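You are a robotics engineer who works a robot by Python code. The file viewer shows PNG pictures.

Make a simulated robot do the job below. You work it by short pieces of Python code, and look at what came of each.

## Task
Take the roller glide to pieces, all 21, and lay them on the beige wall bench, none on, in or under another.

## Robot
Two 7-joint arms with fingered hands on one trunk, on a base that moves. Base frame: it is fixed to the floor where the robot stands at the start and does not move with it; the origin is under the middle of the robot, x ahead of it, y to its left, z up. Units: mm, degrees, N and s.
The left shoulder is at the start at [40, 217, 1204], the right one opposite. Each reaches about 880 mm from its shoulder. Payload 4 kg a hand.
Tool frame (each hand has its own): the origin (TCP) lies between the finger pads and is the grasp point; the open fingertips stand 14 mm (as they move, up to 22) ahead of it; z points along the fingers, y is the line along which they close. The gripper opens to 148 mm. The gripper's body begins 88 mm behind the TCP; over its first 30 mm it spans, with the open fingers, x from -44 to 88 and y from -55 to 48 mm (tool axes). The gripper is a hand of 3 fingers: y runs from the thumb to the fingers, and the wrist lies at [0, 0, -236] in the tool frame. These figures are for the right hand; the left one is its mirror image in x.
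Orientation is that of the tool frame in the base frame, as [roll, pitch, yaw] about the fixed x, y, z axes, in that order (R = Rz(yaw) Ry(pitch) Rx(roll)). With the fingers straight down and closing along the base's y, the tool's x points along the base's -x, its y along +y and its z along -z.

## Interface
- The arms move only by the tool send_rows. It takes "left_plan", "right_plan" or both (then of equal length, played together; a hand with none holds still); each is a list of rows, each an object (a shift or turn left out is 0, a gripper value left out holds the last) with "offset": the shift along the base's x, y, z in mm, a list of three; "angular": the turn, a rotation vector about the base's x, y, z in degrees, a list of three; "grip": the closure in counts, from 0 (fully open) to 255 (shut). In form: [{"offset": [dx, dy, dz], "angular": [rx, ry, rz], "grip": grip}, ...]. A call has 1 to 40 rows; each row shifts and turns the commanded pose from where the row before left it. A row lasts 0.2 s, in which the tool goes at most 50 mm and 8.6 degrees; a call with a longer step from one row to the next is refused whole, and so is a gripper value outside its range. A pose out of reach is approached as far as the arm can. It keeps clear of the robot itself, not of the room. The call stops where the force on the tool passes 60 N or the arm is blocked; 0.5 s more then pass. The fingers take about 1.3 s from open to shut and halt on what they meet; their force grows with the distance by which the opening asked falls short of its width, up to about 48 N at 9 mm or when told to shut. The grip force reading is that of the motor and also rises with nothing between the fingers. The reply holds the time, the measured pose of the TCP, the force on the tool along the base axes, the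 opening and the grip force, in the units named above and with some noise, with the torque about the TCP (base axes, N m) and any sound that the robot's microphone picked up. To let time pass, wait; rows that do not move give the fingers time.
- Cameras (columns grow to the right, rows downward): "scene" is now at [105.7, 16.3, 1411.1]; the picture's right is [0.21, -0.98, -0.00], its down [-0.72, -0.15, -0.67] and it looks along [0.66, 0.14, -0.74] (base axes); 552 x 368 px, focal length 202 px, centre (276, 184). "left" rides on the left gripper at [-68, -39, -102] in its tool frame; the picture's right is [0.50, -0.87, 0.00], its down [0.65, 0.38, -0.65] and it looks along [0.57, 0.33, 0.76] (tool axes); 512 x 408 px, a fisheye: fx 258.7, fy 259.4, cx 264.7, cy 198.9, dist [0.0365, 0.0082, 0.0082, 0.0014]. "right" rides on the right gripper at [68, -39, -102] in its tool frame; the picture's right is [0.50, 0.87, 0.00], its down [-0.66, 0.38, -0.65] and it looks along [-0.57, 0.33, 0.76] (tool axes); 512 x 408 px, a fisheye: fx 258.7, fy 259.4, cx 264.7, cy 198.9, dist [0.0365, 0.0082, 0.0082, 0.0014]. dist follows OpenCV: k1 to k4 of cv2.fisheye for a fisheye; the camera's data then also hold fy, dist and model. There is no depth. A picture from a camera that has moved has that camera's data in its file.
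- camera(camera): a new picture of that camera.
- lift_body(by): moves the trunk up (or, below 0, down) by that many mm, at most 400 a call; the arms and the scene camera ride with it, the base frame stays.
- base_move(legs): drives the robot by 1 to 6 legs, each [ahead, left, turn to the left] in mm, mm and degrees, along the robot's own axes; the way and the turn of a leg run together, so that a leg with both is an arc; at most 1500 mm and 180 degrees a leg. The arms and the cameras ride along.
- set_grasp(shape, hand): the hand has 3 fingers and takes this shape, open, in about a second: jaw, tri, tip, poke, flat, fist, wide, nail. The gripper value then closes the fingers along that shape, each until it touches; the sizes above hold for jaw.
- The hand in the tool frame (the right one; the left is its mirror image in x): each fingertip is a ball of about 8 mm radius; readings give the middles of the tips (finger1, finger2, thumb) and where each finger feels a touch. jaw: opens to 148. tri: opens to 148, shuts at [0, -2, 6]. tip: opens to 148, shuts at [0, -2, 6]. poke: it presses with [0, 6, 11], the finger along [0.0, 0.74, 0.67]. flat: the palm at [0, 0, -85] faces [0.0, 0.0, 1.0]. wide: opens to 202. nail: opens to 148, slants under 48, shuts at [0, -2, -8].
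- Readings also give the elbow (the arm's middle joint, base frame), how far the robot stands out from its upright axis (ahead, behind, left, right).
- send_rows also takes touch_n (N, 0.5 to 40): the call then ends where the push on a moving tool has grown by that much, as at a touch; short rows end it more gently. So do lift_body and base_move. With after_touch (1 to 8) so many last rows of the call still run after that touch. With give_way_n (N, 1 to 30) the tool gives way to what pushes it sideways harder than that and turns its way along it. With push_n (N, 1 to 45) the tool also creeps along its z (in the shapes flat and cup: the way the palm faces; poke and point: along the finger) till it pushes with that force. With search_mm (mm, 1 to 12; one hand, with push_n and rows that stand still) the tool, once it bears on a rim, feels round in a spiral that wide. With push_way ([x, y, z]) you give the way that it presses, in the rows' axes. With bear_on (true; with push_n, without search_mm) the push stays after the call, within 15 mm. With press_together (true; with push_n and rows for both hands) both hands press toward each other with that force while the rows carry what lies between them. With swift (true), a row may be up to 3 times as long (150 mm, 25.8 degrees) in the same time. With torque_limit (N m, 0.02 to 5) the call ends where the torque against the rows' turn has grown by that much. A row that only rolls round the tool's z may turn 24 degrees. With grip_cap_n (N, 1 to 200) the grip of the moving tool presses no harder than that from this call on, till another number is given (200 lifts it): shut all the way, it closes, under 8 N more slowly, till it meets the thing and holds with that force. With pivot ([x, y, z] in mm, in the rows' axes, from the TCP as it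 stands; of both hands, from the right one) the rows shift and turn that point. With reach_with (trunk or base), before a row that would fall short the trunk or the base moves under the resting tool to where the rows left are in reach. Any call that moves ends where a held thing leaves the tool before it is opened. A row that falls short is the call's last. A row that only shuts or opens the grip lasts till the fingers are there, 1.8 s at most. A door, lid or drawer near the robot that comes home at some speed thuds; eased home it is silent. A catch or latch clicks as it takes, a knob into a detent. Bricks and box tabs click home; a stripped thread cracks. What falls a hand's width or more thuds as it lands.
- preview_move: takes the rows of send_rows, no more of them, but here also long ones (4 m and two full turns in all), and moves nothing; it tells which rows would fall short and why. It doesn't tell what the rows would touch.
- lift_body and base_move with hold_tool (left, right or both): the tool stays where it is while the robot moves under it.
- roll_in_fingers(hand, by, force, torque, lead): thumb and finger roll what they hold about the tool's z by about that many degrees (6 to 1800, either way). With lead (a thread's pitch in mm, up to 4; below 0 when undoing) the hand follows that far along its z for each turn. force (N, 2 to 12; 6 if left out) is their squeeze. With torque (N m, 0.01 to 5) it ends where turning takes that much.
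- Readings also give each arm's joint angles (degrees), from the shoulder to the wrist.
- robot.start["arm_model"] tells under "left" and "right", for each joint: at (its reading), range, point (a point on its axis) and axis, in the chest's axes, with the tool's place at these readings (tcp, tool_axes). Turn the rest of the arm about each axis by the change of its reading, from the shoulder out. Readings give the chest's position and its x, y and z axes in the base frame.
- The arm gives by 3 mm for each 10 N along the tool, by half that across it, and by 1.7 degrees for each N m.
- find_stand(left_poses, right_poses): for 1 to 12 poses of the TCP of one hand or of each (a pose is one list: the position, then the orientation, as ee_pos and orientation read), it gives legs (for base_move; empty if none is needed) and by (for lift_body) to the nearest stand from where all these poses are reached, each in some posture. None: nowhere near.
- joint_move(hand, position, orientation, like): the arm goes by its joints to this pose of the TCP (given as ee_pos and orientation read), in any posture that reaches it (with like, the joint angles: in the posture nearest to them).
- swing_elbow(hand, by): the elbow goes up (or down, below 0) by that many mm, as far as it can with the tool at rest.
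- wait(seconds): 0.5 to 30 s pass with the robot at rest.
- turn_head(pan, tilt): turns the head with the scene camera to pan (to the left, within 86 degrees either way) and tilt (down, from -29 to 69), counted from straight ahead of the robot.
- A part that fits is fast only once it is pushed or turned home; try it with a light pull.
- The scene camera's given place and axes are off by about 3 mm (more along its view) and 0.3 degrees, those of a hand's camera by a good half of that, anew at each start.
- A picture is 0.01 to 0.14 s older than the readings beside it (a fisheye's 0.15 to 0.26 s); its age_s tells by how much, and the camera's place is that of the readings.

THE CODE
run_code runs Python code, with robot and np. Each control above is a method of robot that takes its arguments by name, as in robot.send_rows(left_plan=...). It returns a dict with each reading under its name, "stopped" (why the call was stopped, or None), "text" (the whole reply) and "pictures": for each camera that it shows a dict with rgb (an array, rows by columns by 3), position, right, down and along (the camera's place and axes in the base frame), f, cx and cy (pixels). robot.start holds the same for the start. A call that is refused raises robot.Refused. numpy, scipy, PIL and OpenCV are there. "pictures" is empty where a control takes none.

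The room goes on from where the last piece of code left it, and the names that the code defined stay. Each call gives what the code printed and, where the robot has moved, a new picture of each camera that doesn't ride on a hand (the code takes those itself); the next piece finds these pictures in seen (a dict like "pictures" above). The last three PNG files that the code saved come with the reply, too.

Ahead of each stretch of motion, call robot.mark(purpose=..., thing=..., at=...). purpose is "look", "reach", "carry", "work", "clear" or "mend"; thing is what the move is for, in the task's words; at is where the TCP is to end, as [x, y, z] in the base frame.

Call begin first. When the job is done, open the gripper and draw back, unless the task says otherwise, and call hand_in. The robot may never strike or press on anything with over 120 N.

Request:
begin()

```text
The code runs in /workdir/runs/start0.
clock: 0.0
left_ee_pos: [494.8, 86.2, 1176.1]
left_orientation: [-179.9, 0.1, -179.9]
left_contact_force: [0.2, 0.1, -0.1]
left_moment: [-0.06, -0.05, -0.01]
left_finger_gap: 148.3
left_gripper_force: 0.1
left_shape: jaw
left_fingertips: [[-71.2, 41.6, 6.3], [70.8, 40.6, 6.4], [0.1, -81.8, 5.8]]
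left_joint angles: [117.3, 22.0, -93.8, 87.0, -106.5, 120.9, -65.6]
left_elbow: [351.8, 325.1, 1363.5]
right_ee_pos: [337.3, -183.4, 1154.4]
right_orientation: [180.0, -0.1, 179.8]
right_contact_force: [0.4, -0.3, 0.0]
right_moment: [-0.01, -0.03, -0.01]
right_finger_gap: 147.8
right_gripper_force: 0.0
right_shape: jaw
right_fingertips: [[70.8, 41.1, 6.4], [-70.7, 41.0, 5.6], [-0.5, -81.6, 5.8]]
right_joint angles: [105.3, 42.4, -67.1, 127.2, -112.5, 138.3, 129.5]
right_elbow: [315.1, -443.6, 1291.3]
trunk travel left (down, up): [-375.0, 131.0]
robot x, y, heading: [-2.4, -0.2, -0.0]
stands out: [589.0, 276.0, 392.0, 517.0]
chest position: [6.0, -1.0, 1204.0]
chest axes: [[1.0, 0.0, -0.0044], [0.0, 1.0, 0.0006], [0.0044, -0.0006, 1.0]]
head pan, tilt: [12.1, 47.6]
at 0 s; pictures: scene
```

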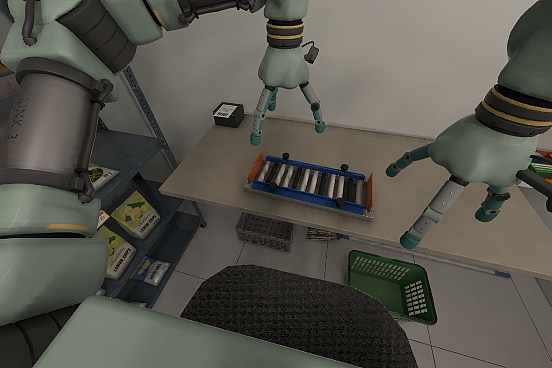

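```python
import numpy as np, cv2
from PIL import Image
print(robot.start.keys())
print(robot.start['text'])
print(robot.start['arm_model'])
for c in ['scene','left','right']:
    r=robot.camera(camera=c)
    p=r['pictures'][c]
    print(c,{k:(v if k!='rgb' else v.shape) for k,v in p.items()})
    im=Image.fromarray(p['rgb'].astype(np.uint8))
    im=im.resize((im.width*3,im.height*3),Image.LANCZOS)
    im.save(f'{c}0.png')
```

```text
dict_keys(['stopped', 'text', 'clock', 'left_ee_pos', 'left_orientation', 'left_contact_force', 'left_moment', 'left_finger_gap', 'left_gripper_force', 'left_shape', 'left_fingertips', 'left_joint angles', 'left_elbow', 'right_ee_pos', 'right_orientation', 'right_contact_force', 'right_moment', 'right_finger_gap', 'right_gripper_force', 'right_shape', 'right_fingertips', 'right_joint angles', 'right_elbow', 'trunk travel left (down, up)', 'robot x, y, heading', 'stands out', 'chest position', 'chest axes', 'head pan, tilt', 'pictures', 'arm_model'])
clock: 0.0
left_ee_pos: [494.8, 86.2, 1176.1]
left_orientation: [-179.9, 0.1, -179.9]
left_contact_force: [0.2, 0.1, -0.1]
left_moment: [-0.06, -0.05, -0.01]
left_finger_gap: 148.3
left_gripper_force: 0.1
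left_shape: jaw
left_fingertips: [[-71.2, 41.6, 6.3], [70.8, 40.6, 6.4], [0.1, -81.8, 5.8]]
left_joint angles: [117.3, 22.0, -93.8, 87.0, -106.5, 120.9, -65.6]
left_elbow: [351.8, 325.1, 1363.5]
right_ee_pos: [337.3, -183.4, 1154.4]
right_orientation: [180.0, -0.1, 179.8]
right_contact_force: [0.4, -0.3, 0.0]
right_moment: [-0.01, -0.03, -0.01]
right_finger_gap: 147.8
right_gripper_force: 0.0
right_shape: jaw
right_fingertips: [[70.8, 41.1, 6.4], [-70.7, 41.0, 5.6], [-0.5, -81.6, 5.8]]
right_joint angles: [105.3, 42.4, -67.1, 127.2, -112.5, 138.3, 129.5]
right_elbow: [315.1, -443.6, 1291.3]
trunk travel left (down, up): [-375.0, 131.0]
robot x, y, heading: [-2.4, -0.2, -0.0]
stands out: [589.0, 276.0, 392.0, 517.0]
chest position: [6.0, -1.0, 1204.0]
chest axes: [[1.0, 0.0, -0.0044], [0.0, 1.0, 0.0006], [0.0044, -0.0006, 1.0]]
head pan, tilt: [12.1, 47.6]
{'left': {'at': [117.35, 22.03, -93.76, 86.95, -106.55, 120.87, -65.56], 'range': [[-66.0, 170.0], [-23.0, 147.0], [-147.0, 147.0], [2.0, 144.0], [-164.0, 164.0], [-164.0, 164.0], [-172.0, 172.0]], 'point': [[34.7, 147.1, 0.9], [34.7, 217.2, 0.9], [124.7, 258.4, 47.9], [345.6, 326.6, 161.1], [405.7, 259.0, 186.1], [482.2, 88.3, 212.3], [482.7, 88.2, 157.3]], 'axis': [[0.0, -1.0, 0.0006], [-0.4633, 0.0005, 0.8862], [-0.8215, -0.3754, -0.4293], [0.4405, 0.0602, -0.8957], [-0.4053, 0.9036, -0.1386], [0.3535, 0.7891, 0.5023], [-0.008, 0.0009, 1.0]], 'slides': [False, False, False, False, False, False, False], 'tcp': [484.1, 88.1, -23.4], 'tool_axes': [[-1.0, -0.0009, -0.008], [-0.0009, 1.0, -0.0009], [0.008, -0.0009, -1.0]]}, 'right': {'at': [105.29, 42.37, -67.1, 127.22, -112.49, 138.35, 129.49], 'range': [[-66.0, 170.0], [-23.0, 147.0], [-147.0, 147.0], [2.0, 144.0], [-164.0, 164.0], [-164.0, 164.0], [-172.0, 172.0]], 'point':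 [[34.7, -145.7, 1.1], [34.7, -215.9, 1.1], [112.6, -289.7, 22.8], [309.4, -441.5, 89.8], [332.1, -360.8, 132.0], [325.1, -181.4, 190.7], [325.5, -181.4, 135.7]], 'axis': [[0.0, -1.0, 0.0006], [0.268, -0.0005, -0.9634], [0.7118, -0.6738, 0.1984], [-0.4996, -0.2871, 0.8173], [-0.0373, 0.9498, 0.3108], [-0.5457, 0.6699, -0.5035], [0.0072, 0.001, -1.0]], 'slides': [False, False, False, False, False, False, False], 'tcp': [326.8, -181.2, -44.9], 'tool_axes': [[-1.0, 0.0021, -0.0072], [0.0021, 1.0, 0.001], [0.0072, 0.001, -1.0]]}}
scene {'position': array([ 105.7,   16.3, 1411.1]), 'right': array([ 0.2104, -0.9776, -0.0015]), 'down': array([-0.7245, -0.1549, -0.6717]), 'along': array([ 0.6564,  0.1424, -0.7408]), 'f': 201.5, 'cx': 276.0, 'cy': 184.0, 'age_s': 0.07, 'rgb': (368, 552, 3)}
left {'position': array([ 561.9,   46.8, 1277.3]), 'right': array([-4.990e-01, -8.666e-01,  6.000e-04]), 'down': array([-0.6546,  0.3773,  0.6552]), 'along': array([-0.568 ,  0.3265, -0.7555]), 'f': 258.7, 'cx': 264.7, 'cy': 198.9, 'fy': 259.4, 'dist': array([0.0365, 0.0082, 0.0082, 0.0014]), 'model': 'fisheye', 'age_s': 0.228, 'rgb': (408, 512, 3)}
right {'position': array([ 269.3, -221.9, 1258.1]), 'right': array([-0.4989,  0.8667,  0.0018]), 'down': array([0.6572, 0.377 , 0.6527]), 'along': array([ 0.565 ,  0.3267, -0.7576]), 'f': 258.7, 'cx': 264.7, 'cy': 198.9, 'fy': 259.4, 'dist': array([0.0365, 0.0082, 0.0082, 0.0014]), 'model': 'fisheye', 'age_s': 0.207, 'rgb': (408, 512, 3)}
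at 0 s; pictures: scene0.png, left0.png, right0.png
```

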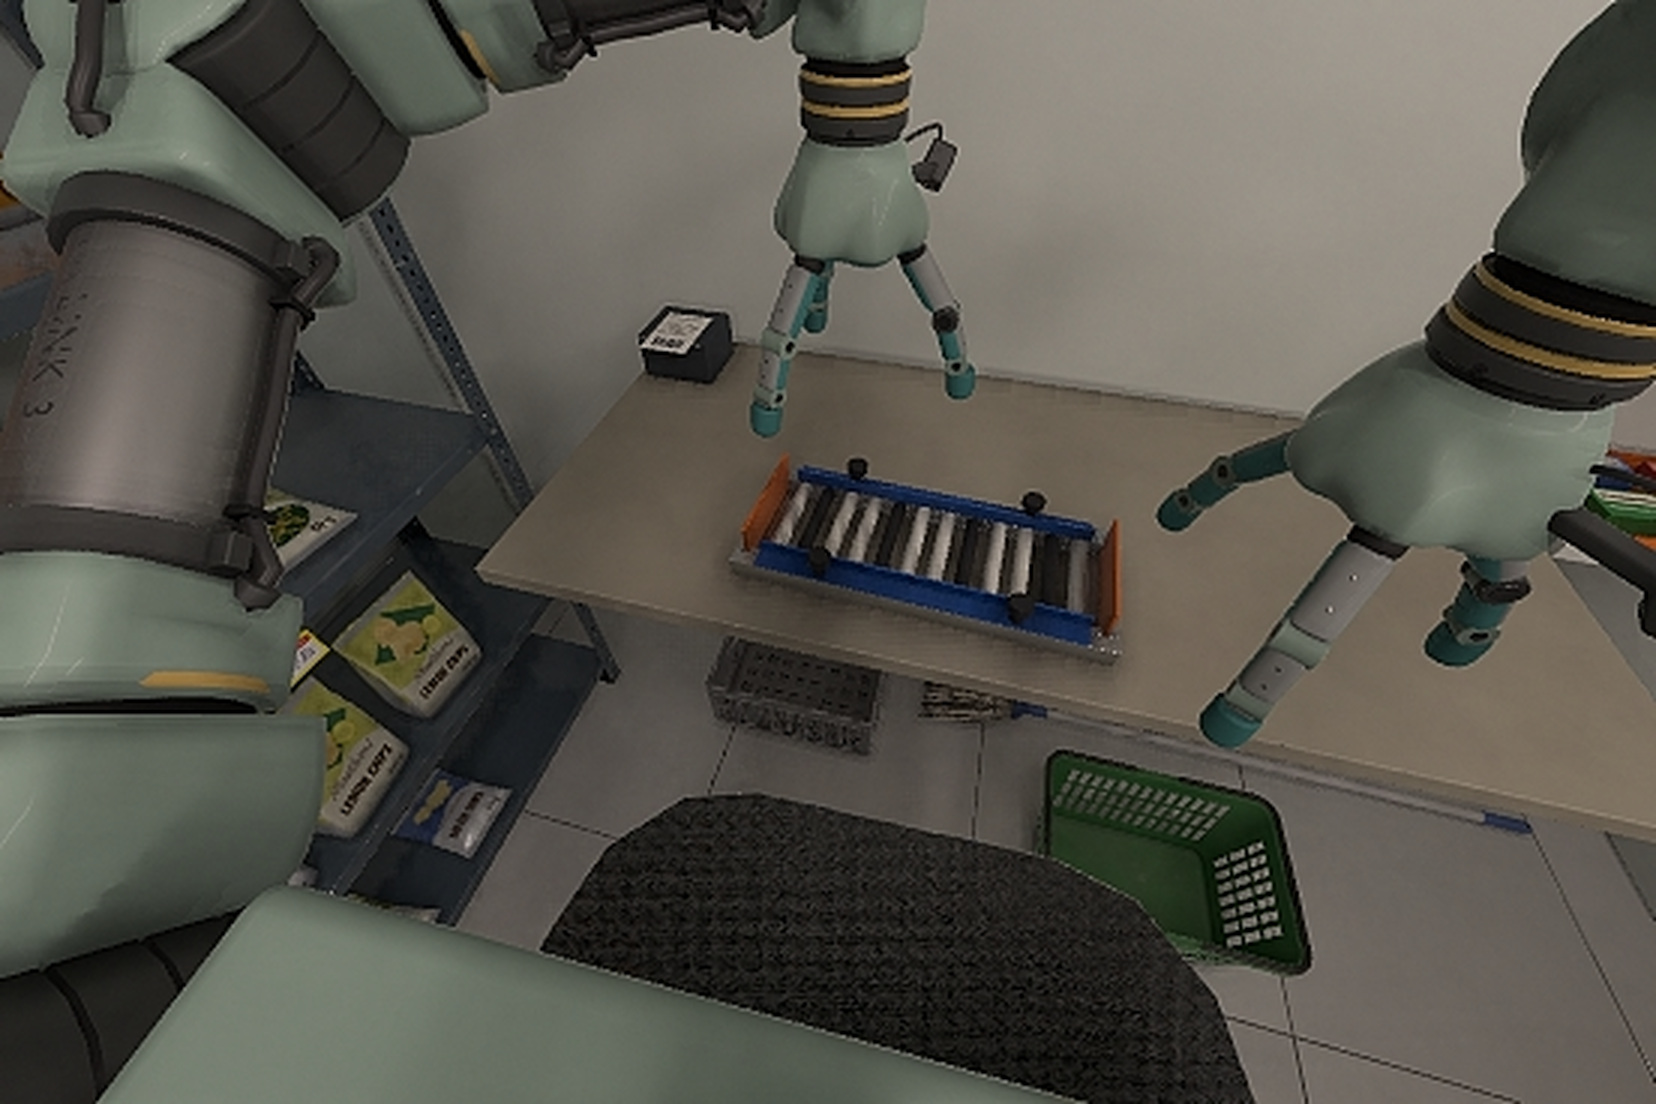

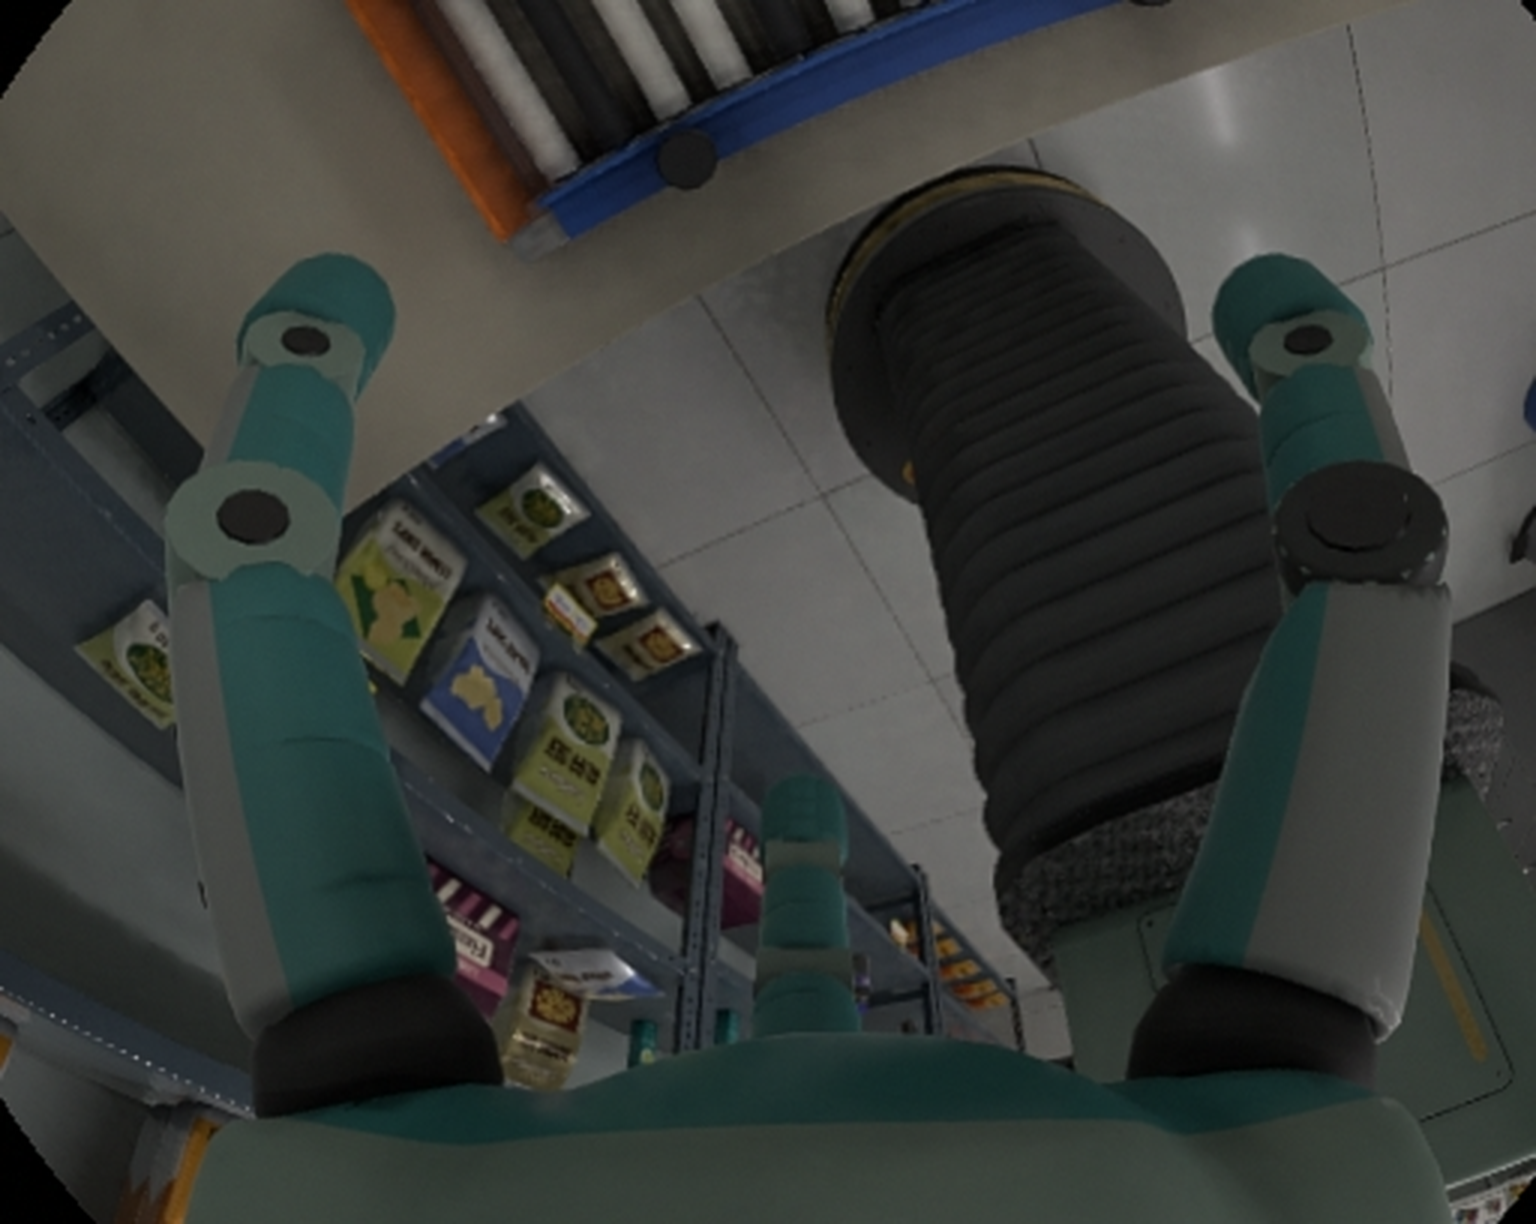

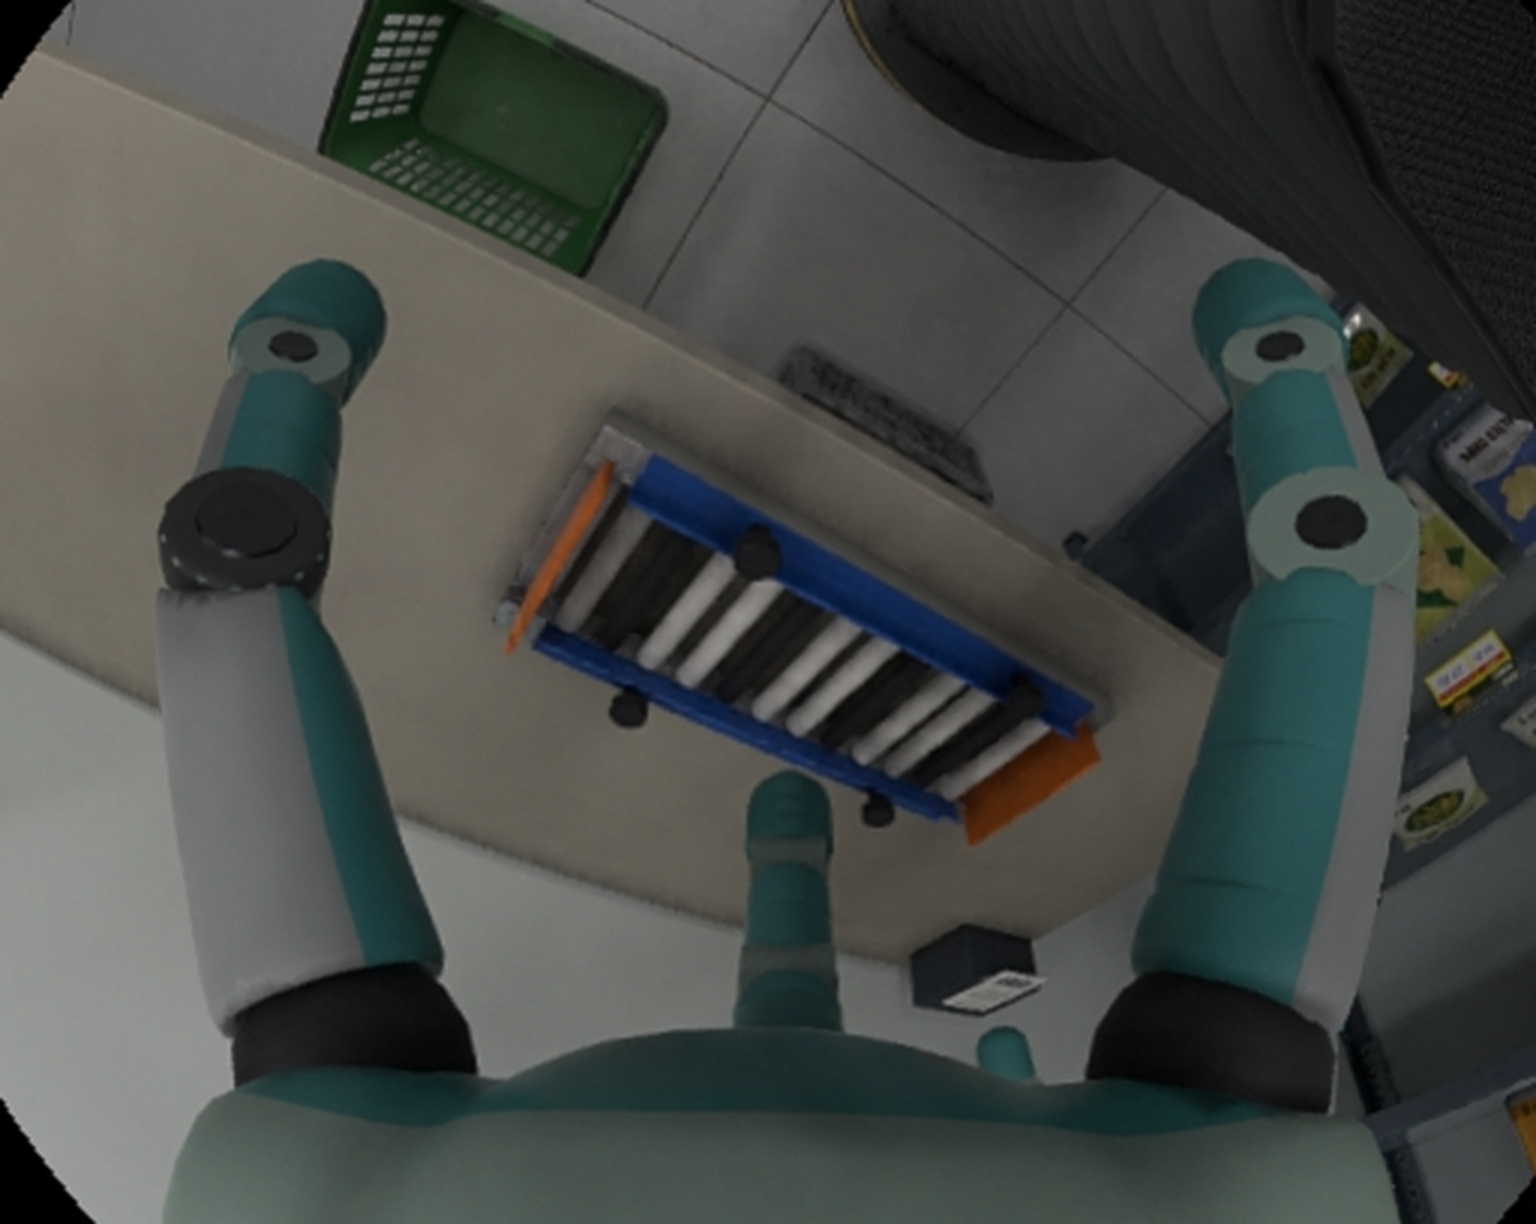

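```python
def grab(c,n=6):
    acc=None
    for i in range(n):
        p=robot.camera(camera=c)['pictures'][c]
        a=p['rgb'].astype(np.float32)
        acc=a if acc is None else acc+a
    p=dict(p); p['rgb']=acc/n
    return p
def crop(p,x0,y0,x1,y1,s,name,gain=1.0,gamma=1.0,grid=0):
    a=np.clip(p['rgb'][y0:y1,x0:x1].astype(np.float32)*gain,0,255)
    a=255*(a/255)**gamma
    im=cv2.resize(a,None,fx=s,fy=s,interpolation=cv2.INTER_CUBIC)
    im=np.clip(im,0,255).astype(np.uint8).copy()
    if grid:
        for x in range((x0//grid+1)*grid,x1,grid):
            X=int((x-x0+0.5)*s); cv2.line(im,(X,0),(X,8),(255,255,0),1); cv2.putText(im,str(x),(X-12,20),cv2.FONT_HERSHEY_SIMPLEX,0.4,(255,255,0),1)
        for y in range((y0//grid+1)*grid,y1,grid):
            Y=int((y-y0+0.5)*s); cv2.line(im,(0,Y),(8,Y),(255,255,0),1); cv2.putText(im,str(y),(10,Y+4),cv2.FONT_HERSHEY_SIMPLEX,0.4,(255,255,0),1)
    Image.fromarray(im).save(name)
    return im
S0=grab('scene'); L0=grab('left'); R0=grab('right')
crop(S0,235,140,385,230,10,'a.png',1.3,0.75,10)
crop(R0,155,125,380,295,7,'b.png',1.5,0.75,10)
crop(L0,100,0,400,110,5,'c.png',1.5,0.75,10)
```

```text
at 0 s; pictures: a.png, b.png, c.png
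```

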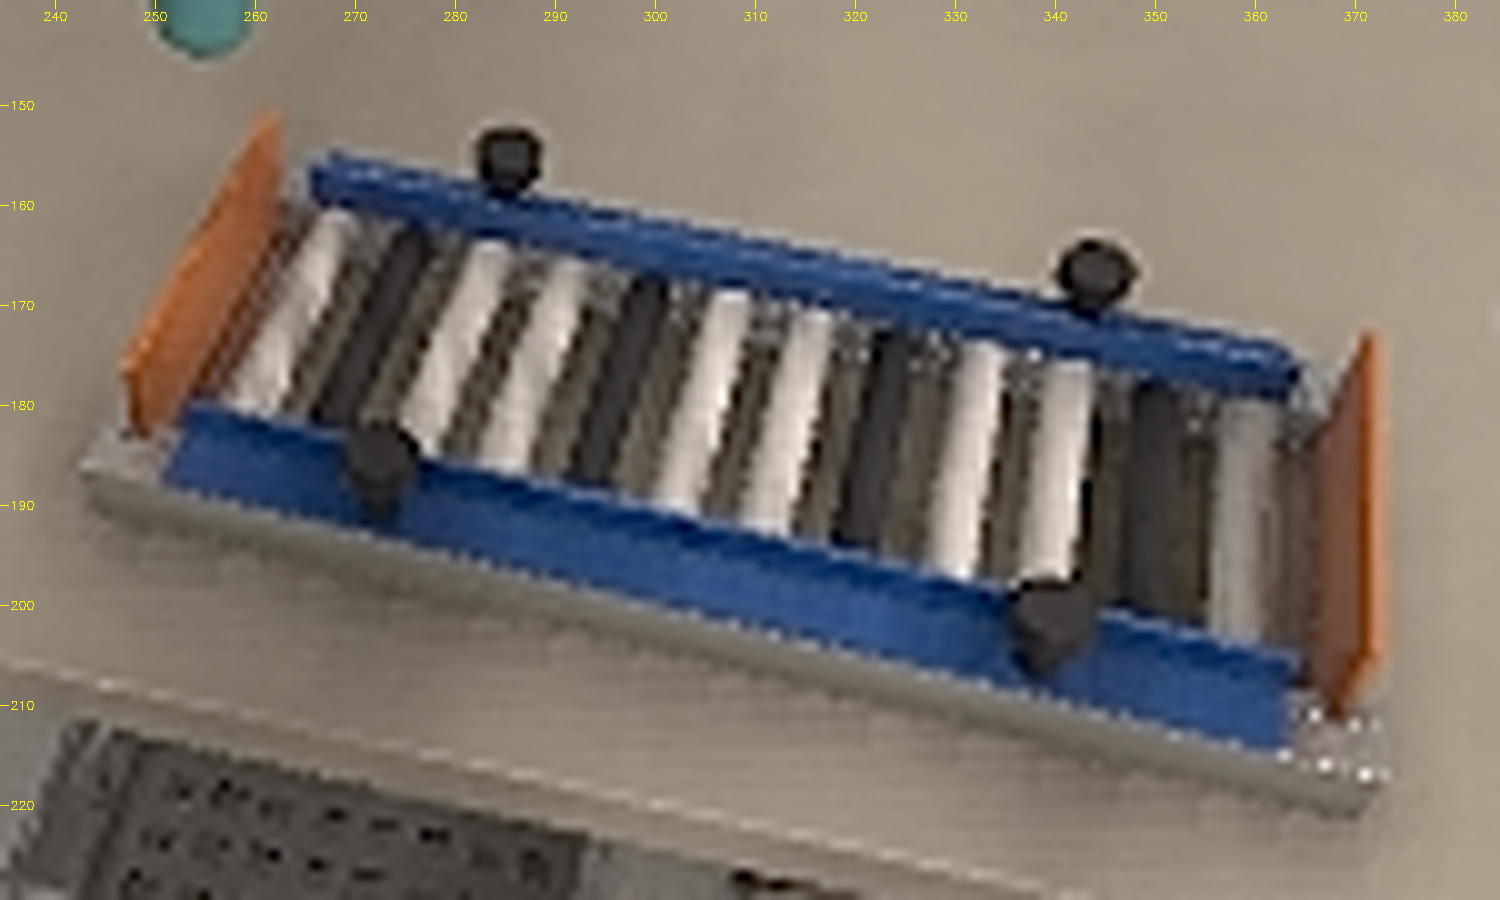

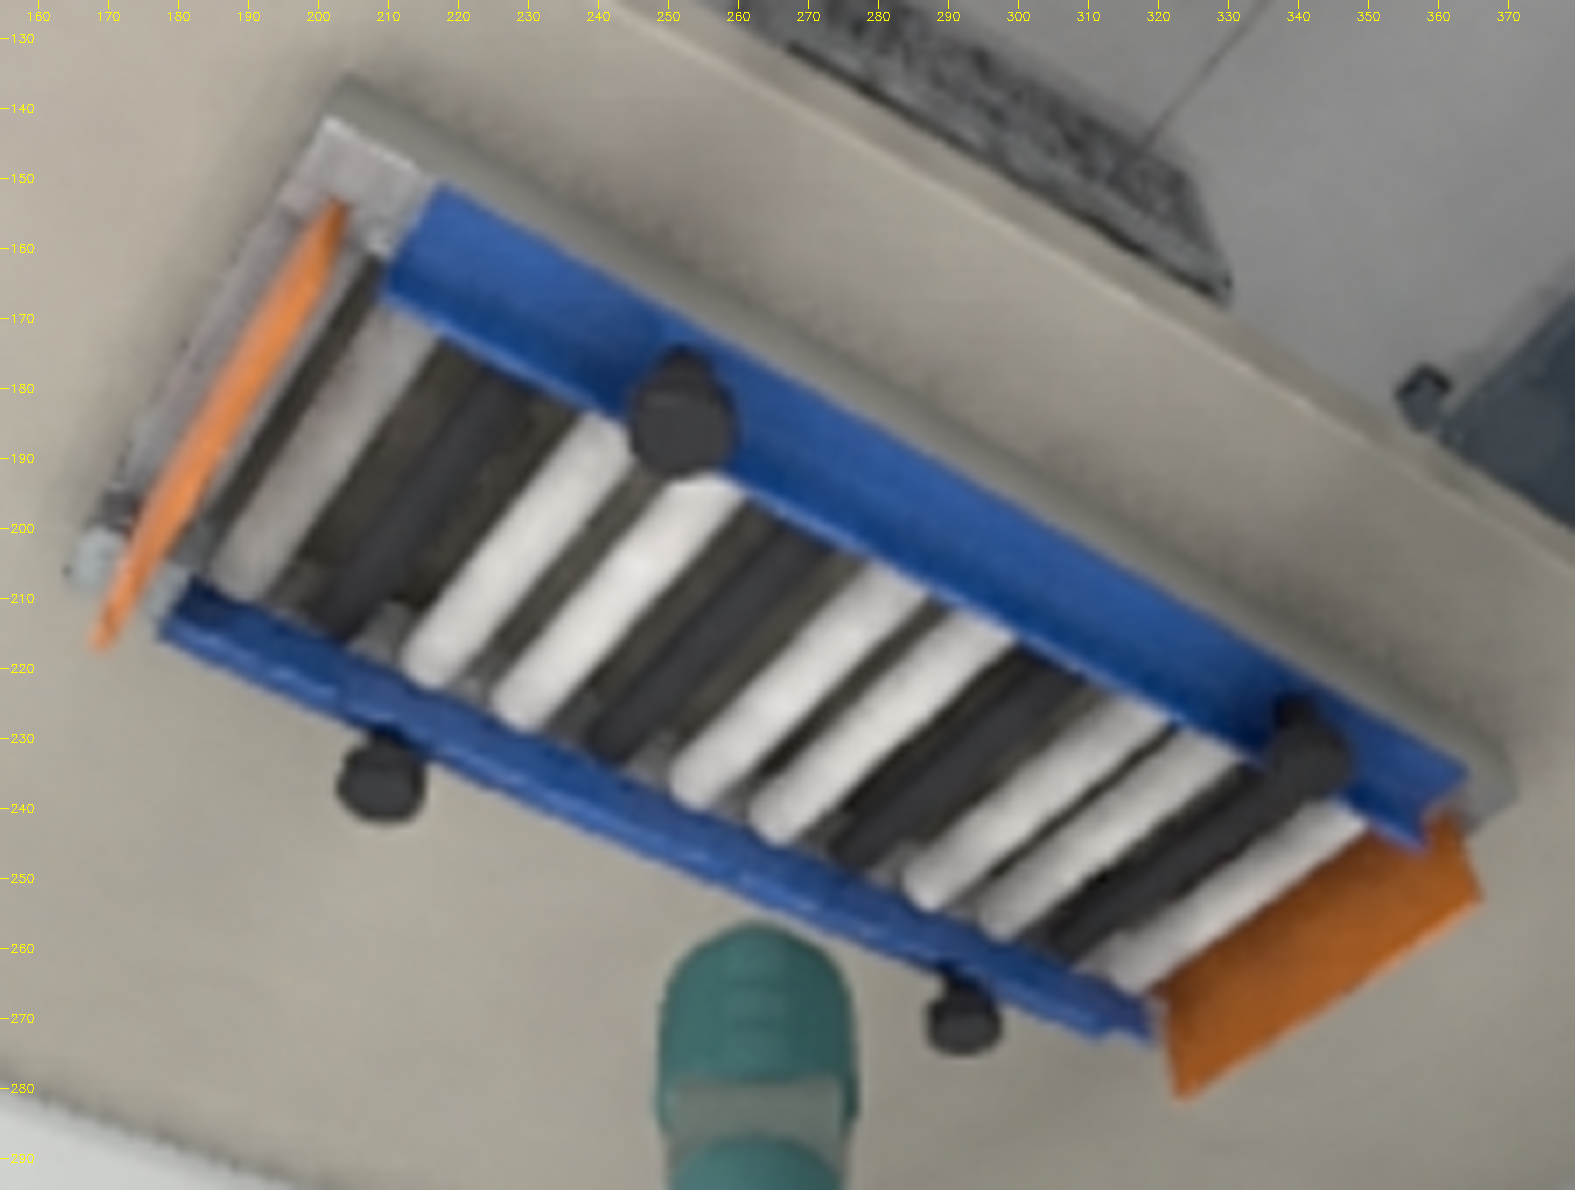

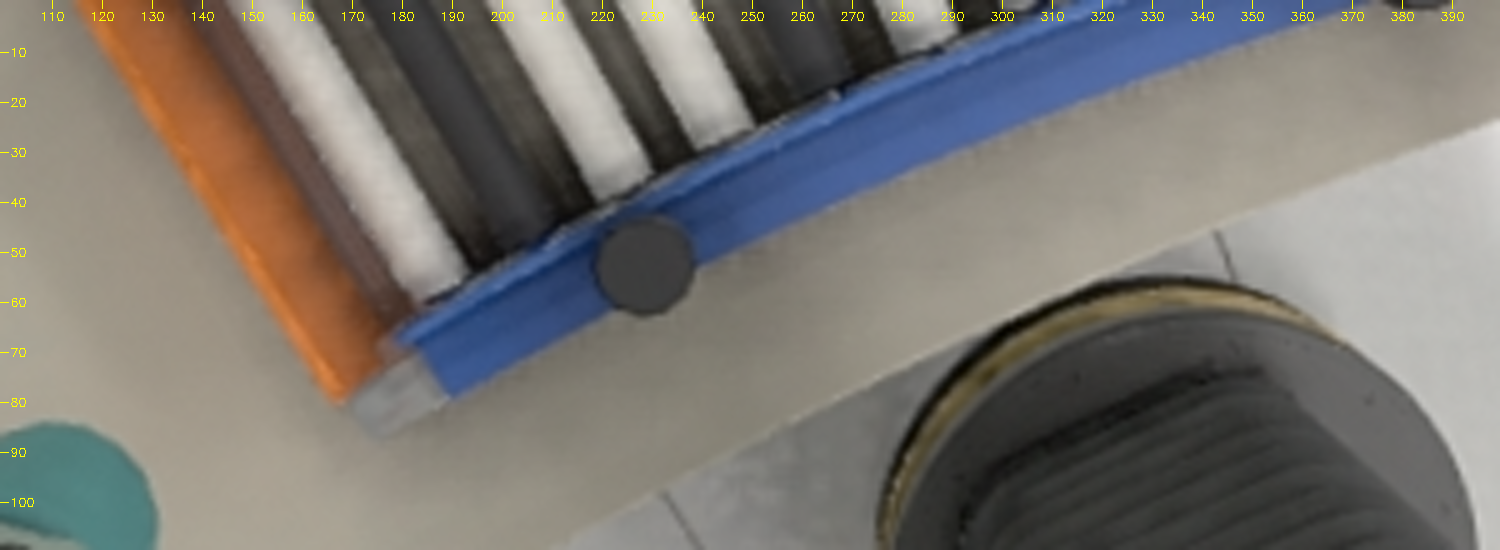

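```python
from scipy.spatial.transform import Rotation as Rot
def ray(p,u,v):
    x=(u-p['cx'])/p['f']; y=(v-p['cy'])/p.get('fy',p['f'])
    if p.get('model')=='fisheye':
        k=p['dist']; td=np.hypot(x,y); t=td
        for i in range(20):
            t=td/(1+k[0]*t**2+k[1]*t**4+k[2]*t**6+k[3]*t**8)
        s=np.sin(t)/max(td,1e-9); d=np.array([x*s,y*s,np.cos(t)])
    else:
        d=np.array([x,y,1.]); d/=np.linalg.norm(d)
    M=np.array([p['right'],p['down'],p['along']]).T
    d=M@d
    return np.array(p['position'],float),d/np.linalg.norm(d)
def proj(p,P):
    P=np.asarray(P,float)
    M=np.array([p['right'],p['down'],p['along']])
    c=(P-np.array(p['position']))@M.T
    if p.get('model')=='fisheye':
        k=p['dist']; r=np.hypot(c[...,0],c[...,1]); t=np.arctan2(r,c[...,2])
        td=t*(1+k[0]*t**2+k[1]*t**4+k[2]*t**6+k[3]*t**8)
        x=c[...,0]/np.maximum(r,1e-9)*td; y=c[...,1]/np.maximum(r,1e-9)*td
    else:
        x=c[...,0]/c[...,2]; y=c[...,1]/c[...,2]
    return np.stack([x*p['f']+p['cx'],y*p.get('fy',p['f'])+p['cy']],-1)
def tri(*obs):
    A=np.zeros((3,3)); b=np.zeros(3)
    for p,u,v in obs:
        o,d=ray(p,u,v); M=np.eye(3)-np.outer(d,d); A+=M; b+=M@o
    X=np.linalg.solve(A,b)
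    return np.round(X,1),[np.round(proj(p,X)-[u,v],1).tolist() for p,u,v in obs]
def onz(p,u,v,z):
    o,d=ray(p,u,v); return np.round(o+d*(z-o[2])/d[2],1)
print('knob NL',tri((S0,272.5,184.5),(R0,341.5,234),(L0,228.5,52.5)))
print('knob NR',tri((S0,339.5,200.5),(R0,252,186)))
print('knob FL',tri((S0,285.3,154.8),(R0,292.3,271.3)))
print('knob FR',tri((S0,344,166),(R0,209,237.5)))
print('plateL near top',tri((S0,247,176),(R0,366,253),(L0,167,80)))
print('plateL far top',tri((S0,261.5,150.5),(R0,323.5,281.5)))
print('plateR far top',tri((S0,371.7,172.5),(R0,168.7,217.5)))
print('plateR near top',tri((S0,371.7,205.5),(R0,200.5,163)))
print('frame NR top',tri((S0,373,217.5),(R0,201.5,141.2)))
print('frame NR bot',tri((S0,370.5,221.5),(R0,204,135.5)))
print('frame NL top',tri((S0,242.5,186),(R0,371.5,238),(L0,176,87)))
print('rail N right outer',tri((S0,363,214.7),(R0,217.5,150.7)))
print('rail N left outer',tri((S0,250.7,187.5),(R0,364,234.5),(L0,190,79.5)))
print('rail N right top',tri((S0,364.5,205.5),(R0,209,167)))
print('rail N left top',tri((S0,253.5,179.7),(R0,358,246.5),(L0,179,66.5)))
print('rail F right top',tri((S0,364.5,176.5),(R0,177,215)))
print('rail F left top',tri((S0,265.3,156),(R0,319,273.5)))
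print('box',tri((S0,213.5,115),(R0,1047/3,981/3)))
```

```text
knob NL (array([537.6, 119.3, 910.8]), [[0.8, 1.7], [-0.1, 2.2], [-1.5, 0.3]])
knob NR (array([528.8, -99.1, 896.9]), [[0.1, 1.3], [-0.6, 2.3]])
knob FL (array([709.9, 110.5, 902.7]), [[-0.1, 0.8], [-0.4, 1.2]])
knob FR (array([ 701. , -114.6,  895. ]), [[-0.2, 0.8], [-0.5, 1.3]])
plateL near top (array([555.1, 213.9, 915.2]), [[0.5, 1.3], [-0.1, 1.5], [-1.0, 0.2]])
plateL far top (array([702.4, 204.1, 912.6]), [[-0.2, 1.1], [-0.5, 1.6]])
plateR far top (array([ 685.9, -212.1,  895.9]), [[-0.2, 0.8], [-0.5, 1.3]])
plateR near top (array([ 530.1, -198.2,  895.6]), [[0.2, 1.5], [-0.6, 2.7]])
frame NR top (array([ 509.2, -211.3,  863.4]), [[0.3, 1.5], [-0.4, 2.6]])
frame NR bot (array([ 509. , -211.2,  840.8]), [[0.3, 1.3], [-0.3, 2.3]])
frame NL top (array([536.2, 227. , 879.5]), [[0.8, 1.6], [-0.3, 1.7], [-1.6, 1.0]])
rail N right outer (array([ 509.9, -179. ,  868.5]), [[0.2, 1.4], [-0.4, 2.5]])
rail N left outer (array([533.7, 197.2, 882.4]), [[0.5, 1.4], [0.0, 1.8], [-0.9, 0.0]])
rail N right top (array([ 538.2, -181. ,  882.3]), [[0.1, 1.0], [-0.4, 1.8]])
rail N left top (array([559. , 193.7, 898.9]), [[0.3, 0.9], [-0.7, 1.1], [-0.9, 1.1]])
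rail F right top (array([ 693.7, -196.7,  868.9]), [[0.0, -0.2], [0.1, -0.3]])
rail F left top (array([697.1, 188. , 893.7]), [[-0.1, 0.8], [-0.4, 1.1]])
box (array([890.9, 484.2, 930.3]), [[-0.1, 0.6], [-0.3, 0.8]])
at 0 s; pictures: none, as the robot has not moved
```

```python
def topview(p,z,x0,x1,y0,y1,s,name=None,gain=1.3,gamma=0.8,grid=50):
    # up = +x, left = +y ; s px per mm
    xs=x1-(np.arange(int((x1-x0)*s))+0.5)/s; ys=y1-(np.arange(int((y1-y0)*s))+0.5)/s
    X,Y=np.meshgrid(xs,ys,indexing='ij')
    P=np.stack([X,Y,np.full_like(X,z)],-1)
    uv=proj(p,P).astype(np.float32)
    front=((P-p['position'])@p['along'])>0
    im=cv2.remap(p['rgb'].astype(np.float32),uv[...,0],uv[...,1],cv2.INTER_CUBIC)
    im[~front]=0
    im=(255*(np.clip(im*gain,0,255)/255)**gamma).astype(np.uint8).copy()
    if grid:
        for x in np.arange(np.ceil(x0/grid)*grid,x1,grid):
            r=int((x1-x)*s); cv2.putText(im,str(int(x)),(2,r+4),cv2.FONT_HERSHEY_SIMPLEX,0.4,(255,255,0),1)
            for y in np.arange(np.ceil(y0/grid)*grid,y1,grid):
                c=int((y1-y)*s); cv2.drawMarker(im,(c,r),(255,0,0),cv2.MARKER_CROSS,5,1)
        for y in np.arange(np.ceil(y0/grid)*grid,y1,grid):
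            c=int((y1-y)*s); cv2.putText(im,str(int(y)),(c-12,12),cv2.FONT_HERSHEY_SIMPLEX,0.4,(255,255,0),1)
    if name: Image.fromarray(im).save(name)
    return im
topview(S0,850,300,1000,-1000,650,1,'a.png')
topview(R0,850,300,1000,-1000,650,1,'b.png')
topview(S0,0,0,1200,-900,900,0.8,'c.png',grid=100)
for P in ([705,112,900],[700,-112,900],[530,-100,900],[800,0,870],[600,-450,860],[600,380,860]):
    h='left' if P[1]>0 else 'right'
    print(P,robot.find_stand(**{h+'_poses':[P+[180,0,180]]}))
```

```text
[705, 112, 900] {'stopped': None, 'text': 'legs: [[150.0, -75.0, 0.0]]\nby: 0.0', 'legs': [[150.0, -75.0, 0.0]], 'by': 0.0, 'pictures': {}}
[700, -112, 900] {'stopped': None, 'text': 'legs: [[150.0, 75.0, 0.0]]\nby: 0.0', 'legs': [[150.0, 75.0, 0.0]], 'by': 0.0, 'pictures': {}}
[530, -100, 900] {'stopped': None, 'text': 'legs: []\nby: 0.0', 'legs': [], 'by': 0.0, 'pictures': {}}
[800, 0, 870] {'stopped': None, 'text': 'legs: [[225.0, 75.0, 0.0], [0.0, 0.0, 15.0]]\nby: -100.0', 'legs': [[225.0, 75.0, 0.0], [0.0, 0.0, 15.0]], 'by': -100.0, 'pictures': {}}
[600, -450, 860] {'stopped': None, 'text': 'legs: [[150.0, 0.0, 0.0]]\nby: 0.0', 'legs': [[150.0, 0.0, 0.0]], 'by': 0.0, 'pictures': {}}
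[600, 380, 860] {'stopped': None, 'text': 'legs: [[75.0, 75.0, 0.0]]\nby: 0.0', 'legs': [[75.0, 75.0, 0.0]], 'by': 0.0, 'pictures': {}}
at 0 s; pictures: scene, a.png, b.png, c.png
```

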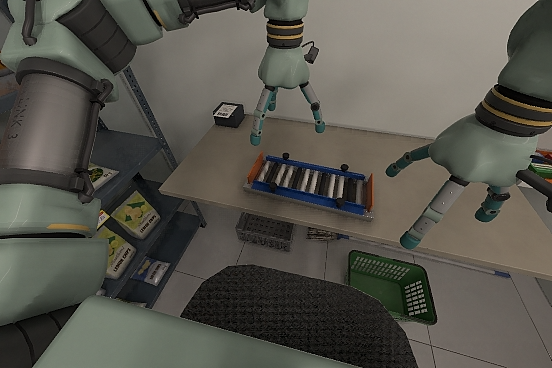

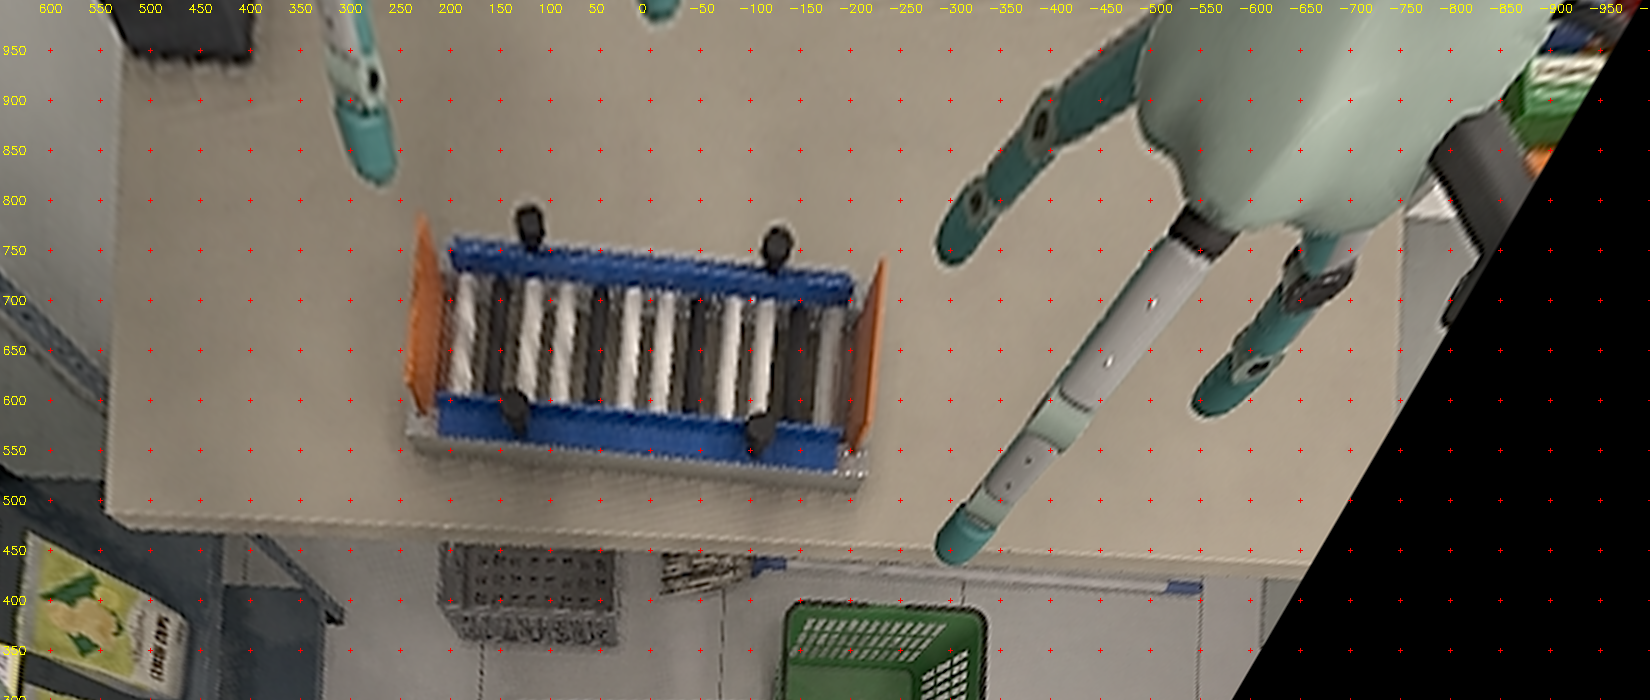

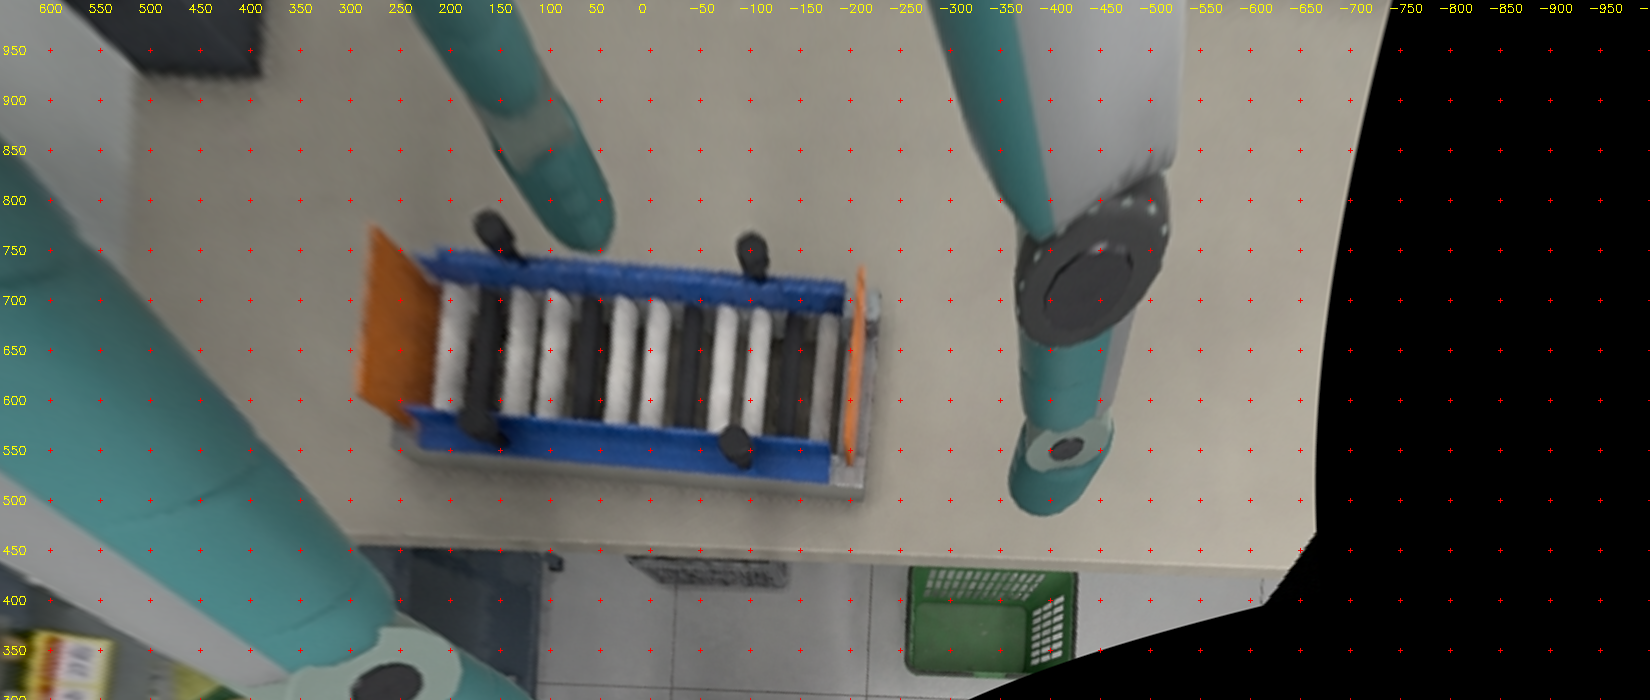

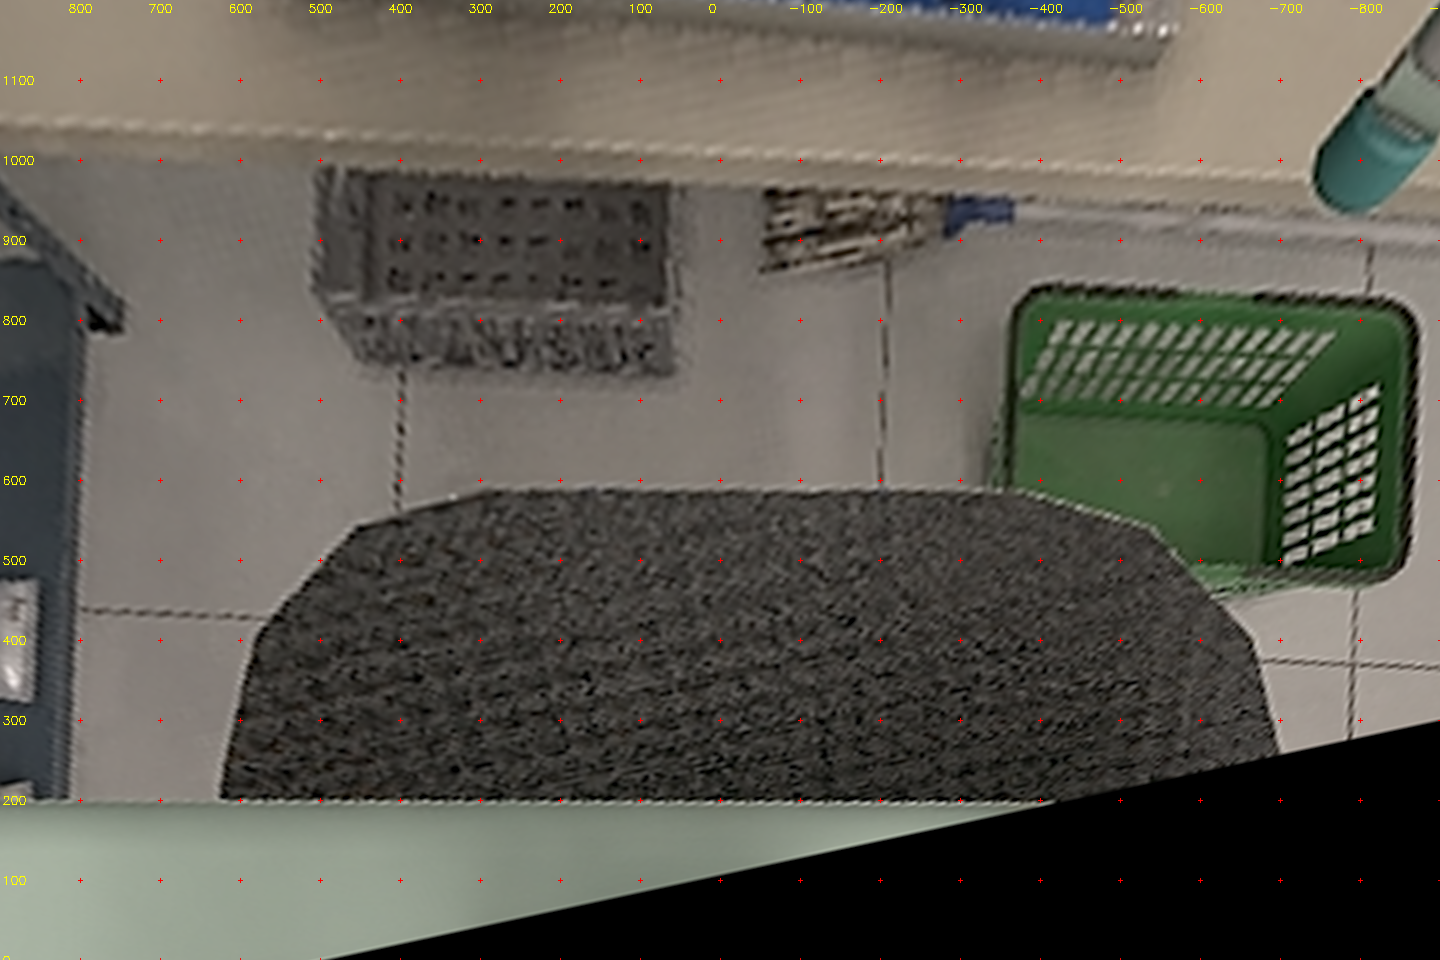

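```python
from scipy.optimize import least_squares
AM=robot.start['arm_model']
def fk(h,q):
    m=AM[h]; R=np.eye(3); t=np.zeros(3); pts=[]
    for i in range(7):
        a=np.array(m['axis'][i]); p=np.array(m['point'][i])
        pts.append(R@p+t)
        Ri=Rot.from_rotvec(a/np.linalg.norm(a)*np.radians(q[i]-m['at'][i])).as_matrix()
        t=R@(p-Ri@p)+t; R=R@Ri
    return R@np.array(m['tcp'])+t, R@np.array(m['tool_axes']).T, pts
def ik(h,P,R,chest,q0=None,w=0.02):
    m=AM[h]; rg=np.array(m['range']); q0=np.array(m['at'] if q0 is None else q0,float)
    q0=np.clip(q0,rg[:,0]+3,rg[:,1]-3)
    def f(q):
        p,r,_=fk(h,q)
        return np.r_[p+chest-P, 200*Rot.from_matrix(r@R.T).as_rotvec(), w*(q-q0)*np.array([1,1,1,1,1,1,0.1])]
    s=least_squares(f,q0,bounds=(rg[:,0]+2,rg[:,1]-2))
    return np.round(s.x), round(float(np.linalg.norm(s.fun[:6])),1)
def RPY(o): return Rot.from_euler('xyz',o,degrees=True).as_matrix()
for chest in ([206,0,1204],[206,0,1104]):
    print(chest)
    for h,pts in (('right',[[530,-105,905],[700,-112,905],[615,0,870],[615,-175,870],[560,-550,855],[740,-550,855],[800,0,855],[850,-100,855]]),('left',[[538,119,905],[710,110,905],[615,0,870],[625,180,870],[560,450,855],[740,450,855],[800,0,855]])):
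        for P in pts:
            print(h,P,*ik(h,np.array(P),RPY([180,0,177]),np.array(chest)))
```

```text
[206, 0, 1204]
right [530, -105, 905] [  75.   32.  -88.  134. -141.  116.  156.] 0.0
right [700, -112, 905] [  78.   28.  -84.   97. -137.  112.  125.] 0.0
right [615, 0, 870] [  74.   14.  -89.  105. -141.  111.  148.] 0.0
right [615, -175, 870] [  71.   42.  -85.  118. -141.  109.  134.] 0.0
right [560, -550, 855] [  72.   85.  -92.   97. -118.   84.   81.] 0.0
right [740, -550, 855] [  71.   54.  -76.   49. -128.   98.   57.] 0.0
right [800, 0, 855] [  76.    0.  -85.   49. -136.  103.  110.] 0.0
right [850, -100, 855] [  77.    5.  -83.   36. -133.  100.   93.] 0.1
left [538, 119, 905] [  89.   33. -104.  133. -129.   96.  -21.] 0.0
left [710, 110, 905] [  89.   26. -100.   94. -120.   95.  -53.] 0.0
left [615, 0, 870] [  85.   13. -103.  105. -126.   93.  -28.] 0.0
left [625, 180, 870] [  86.   41. -104.  116. -127.   91.  -43.] 0.0
left [560, 450, 855] [  90.   80. -113.  113. -123.   82.  -82.] 0.0
left [740, 450, 855] [  83.   54. -101.   70. -113.   87. -102.] 0.0
left [800, 0, 855] [  82.    0. -100.   49. -117.   93.  -71.] 0.0
[206, 0, 1104]
right [530, -105, 905] [  86.   31.  -78.  135. -128.  124.  155.] 0.0
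right [700, -112, 905] [  89.   28.  -82.   98. -131.  121.  121.] 0.0
right [615, 0, 870] [  85.   14.  -84.  108. -133.  118.  146.] 0.0
right [615, -175, 870] [  83.   42.  -81.  121. -133.  119.  131.] 0.0
right [560, -550, 855] [  84.   88.  -87.  100. -124.  106.   72.] 0.0
right [740, -550, 855] [  83.   57.  -80.   54. -132.  112.   54.] 0.0
right [800, 0, 855] [  86.    2.  -84.   55. -133.  113.  108.] 0.0
right [850, -100, 855] [  86.    8.  -84.   43. -133.  112.   92.] 0.0
left [538, 119, 905] [ 100.   34.  -94.  134. -115.  103.  -26.] 0.0
left [710, 110, 905] [  99.   27.  -97.   95. -115.  104.  -58.] 0.0
left [615, 0, 870] [  95.   14.  -96.  108. -118.  101.  -31.] 0.0
left [625, 180, 870] [  97.   42.  -99.  119. -119.  100.  -48.] 0.0
left [560, 450, 855] [ 103.   83. -108.  117. -123.  103.  -92.] 0.0
left [740, 450, 855] [  96.   56. -103.   74. -115.  100. -106.] 0.0
left [800, 0, 855] [  92.    2.  -99.   55. -115.  102.  -72.] 0.0
at 0 s; pictures: none, as the robot has not moved
```

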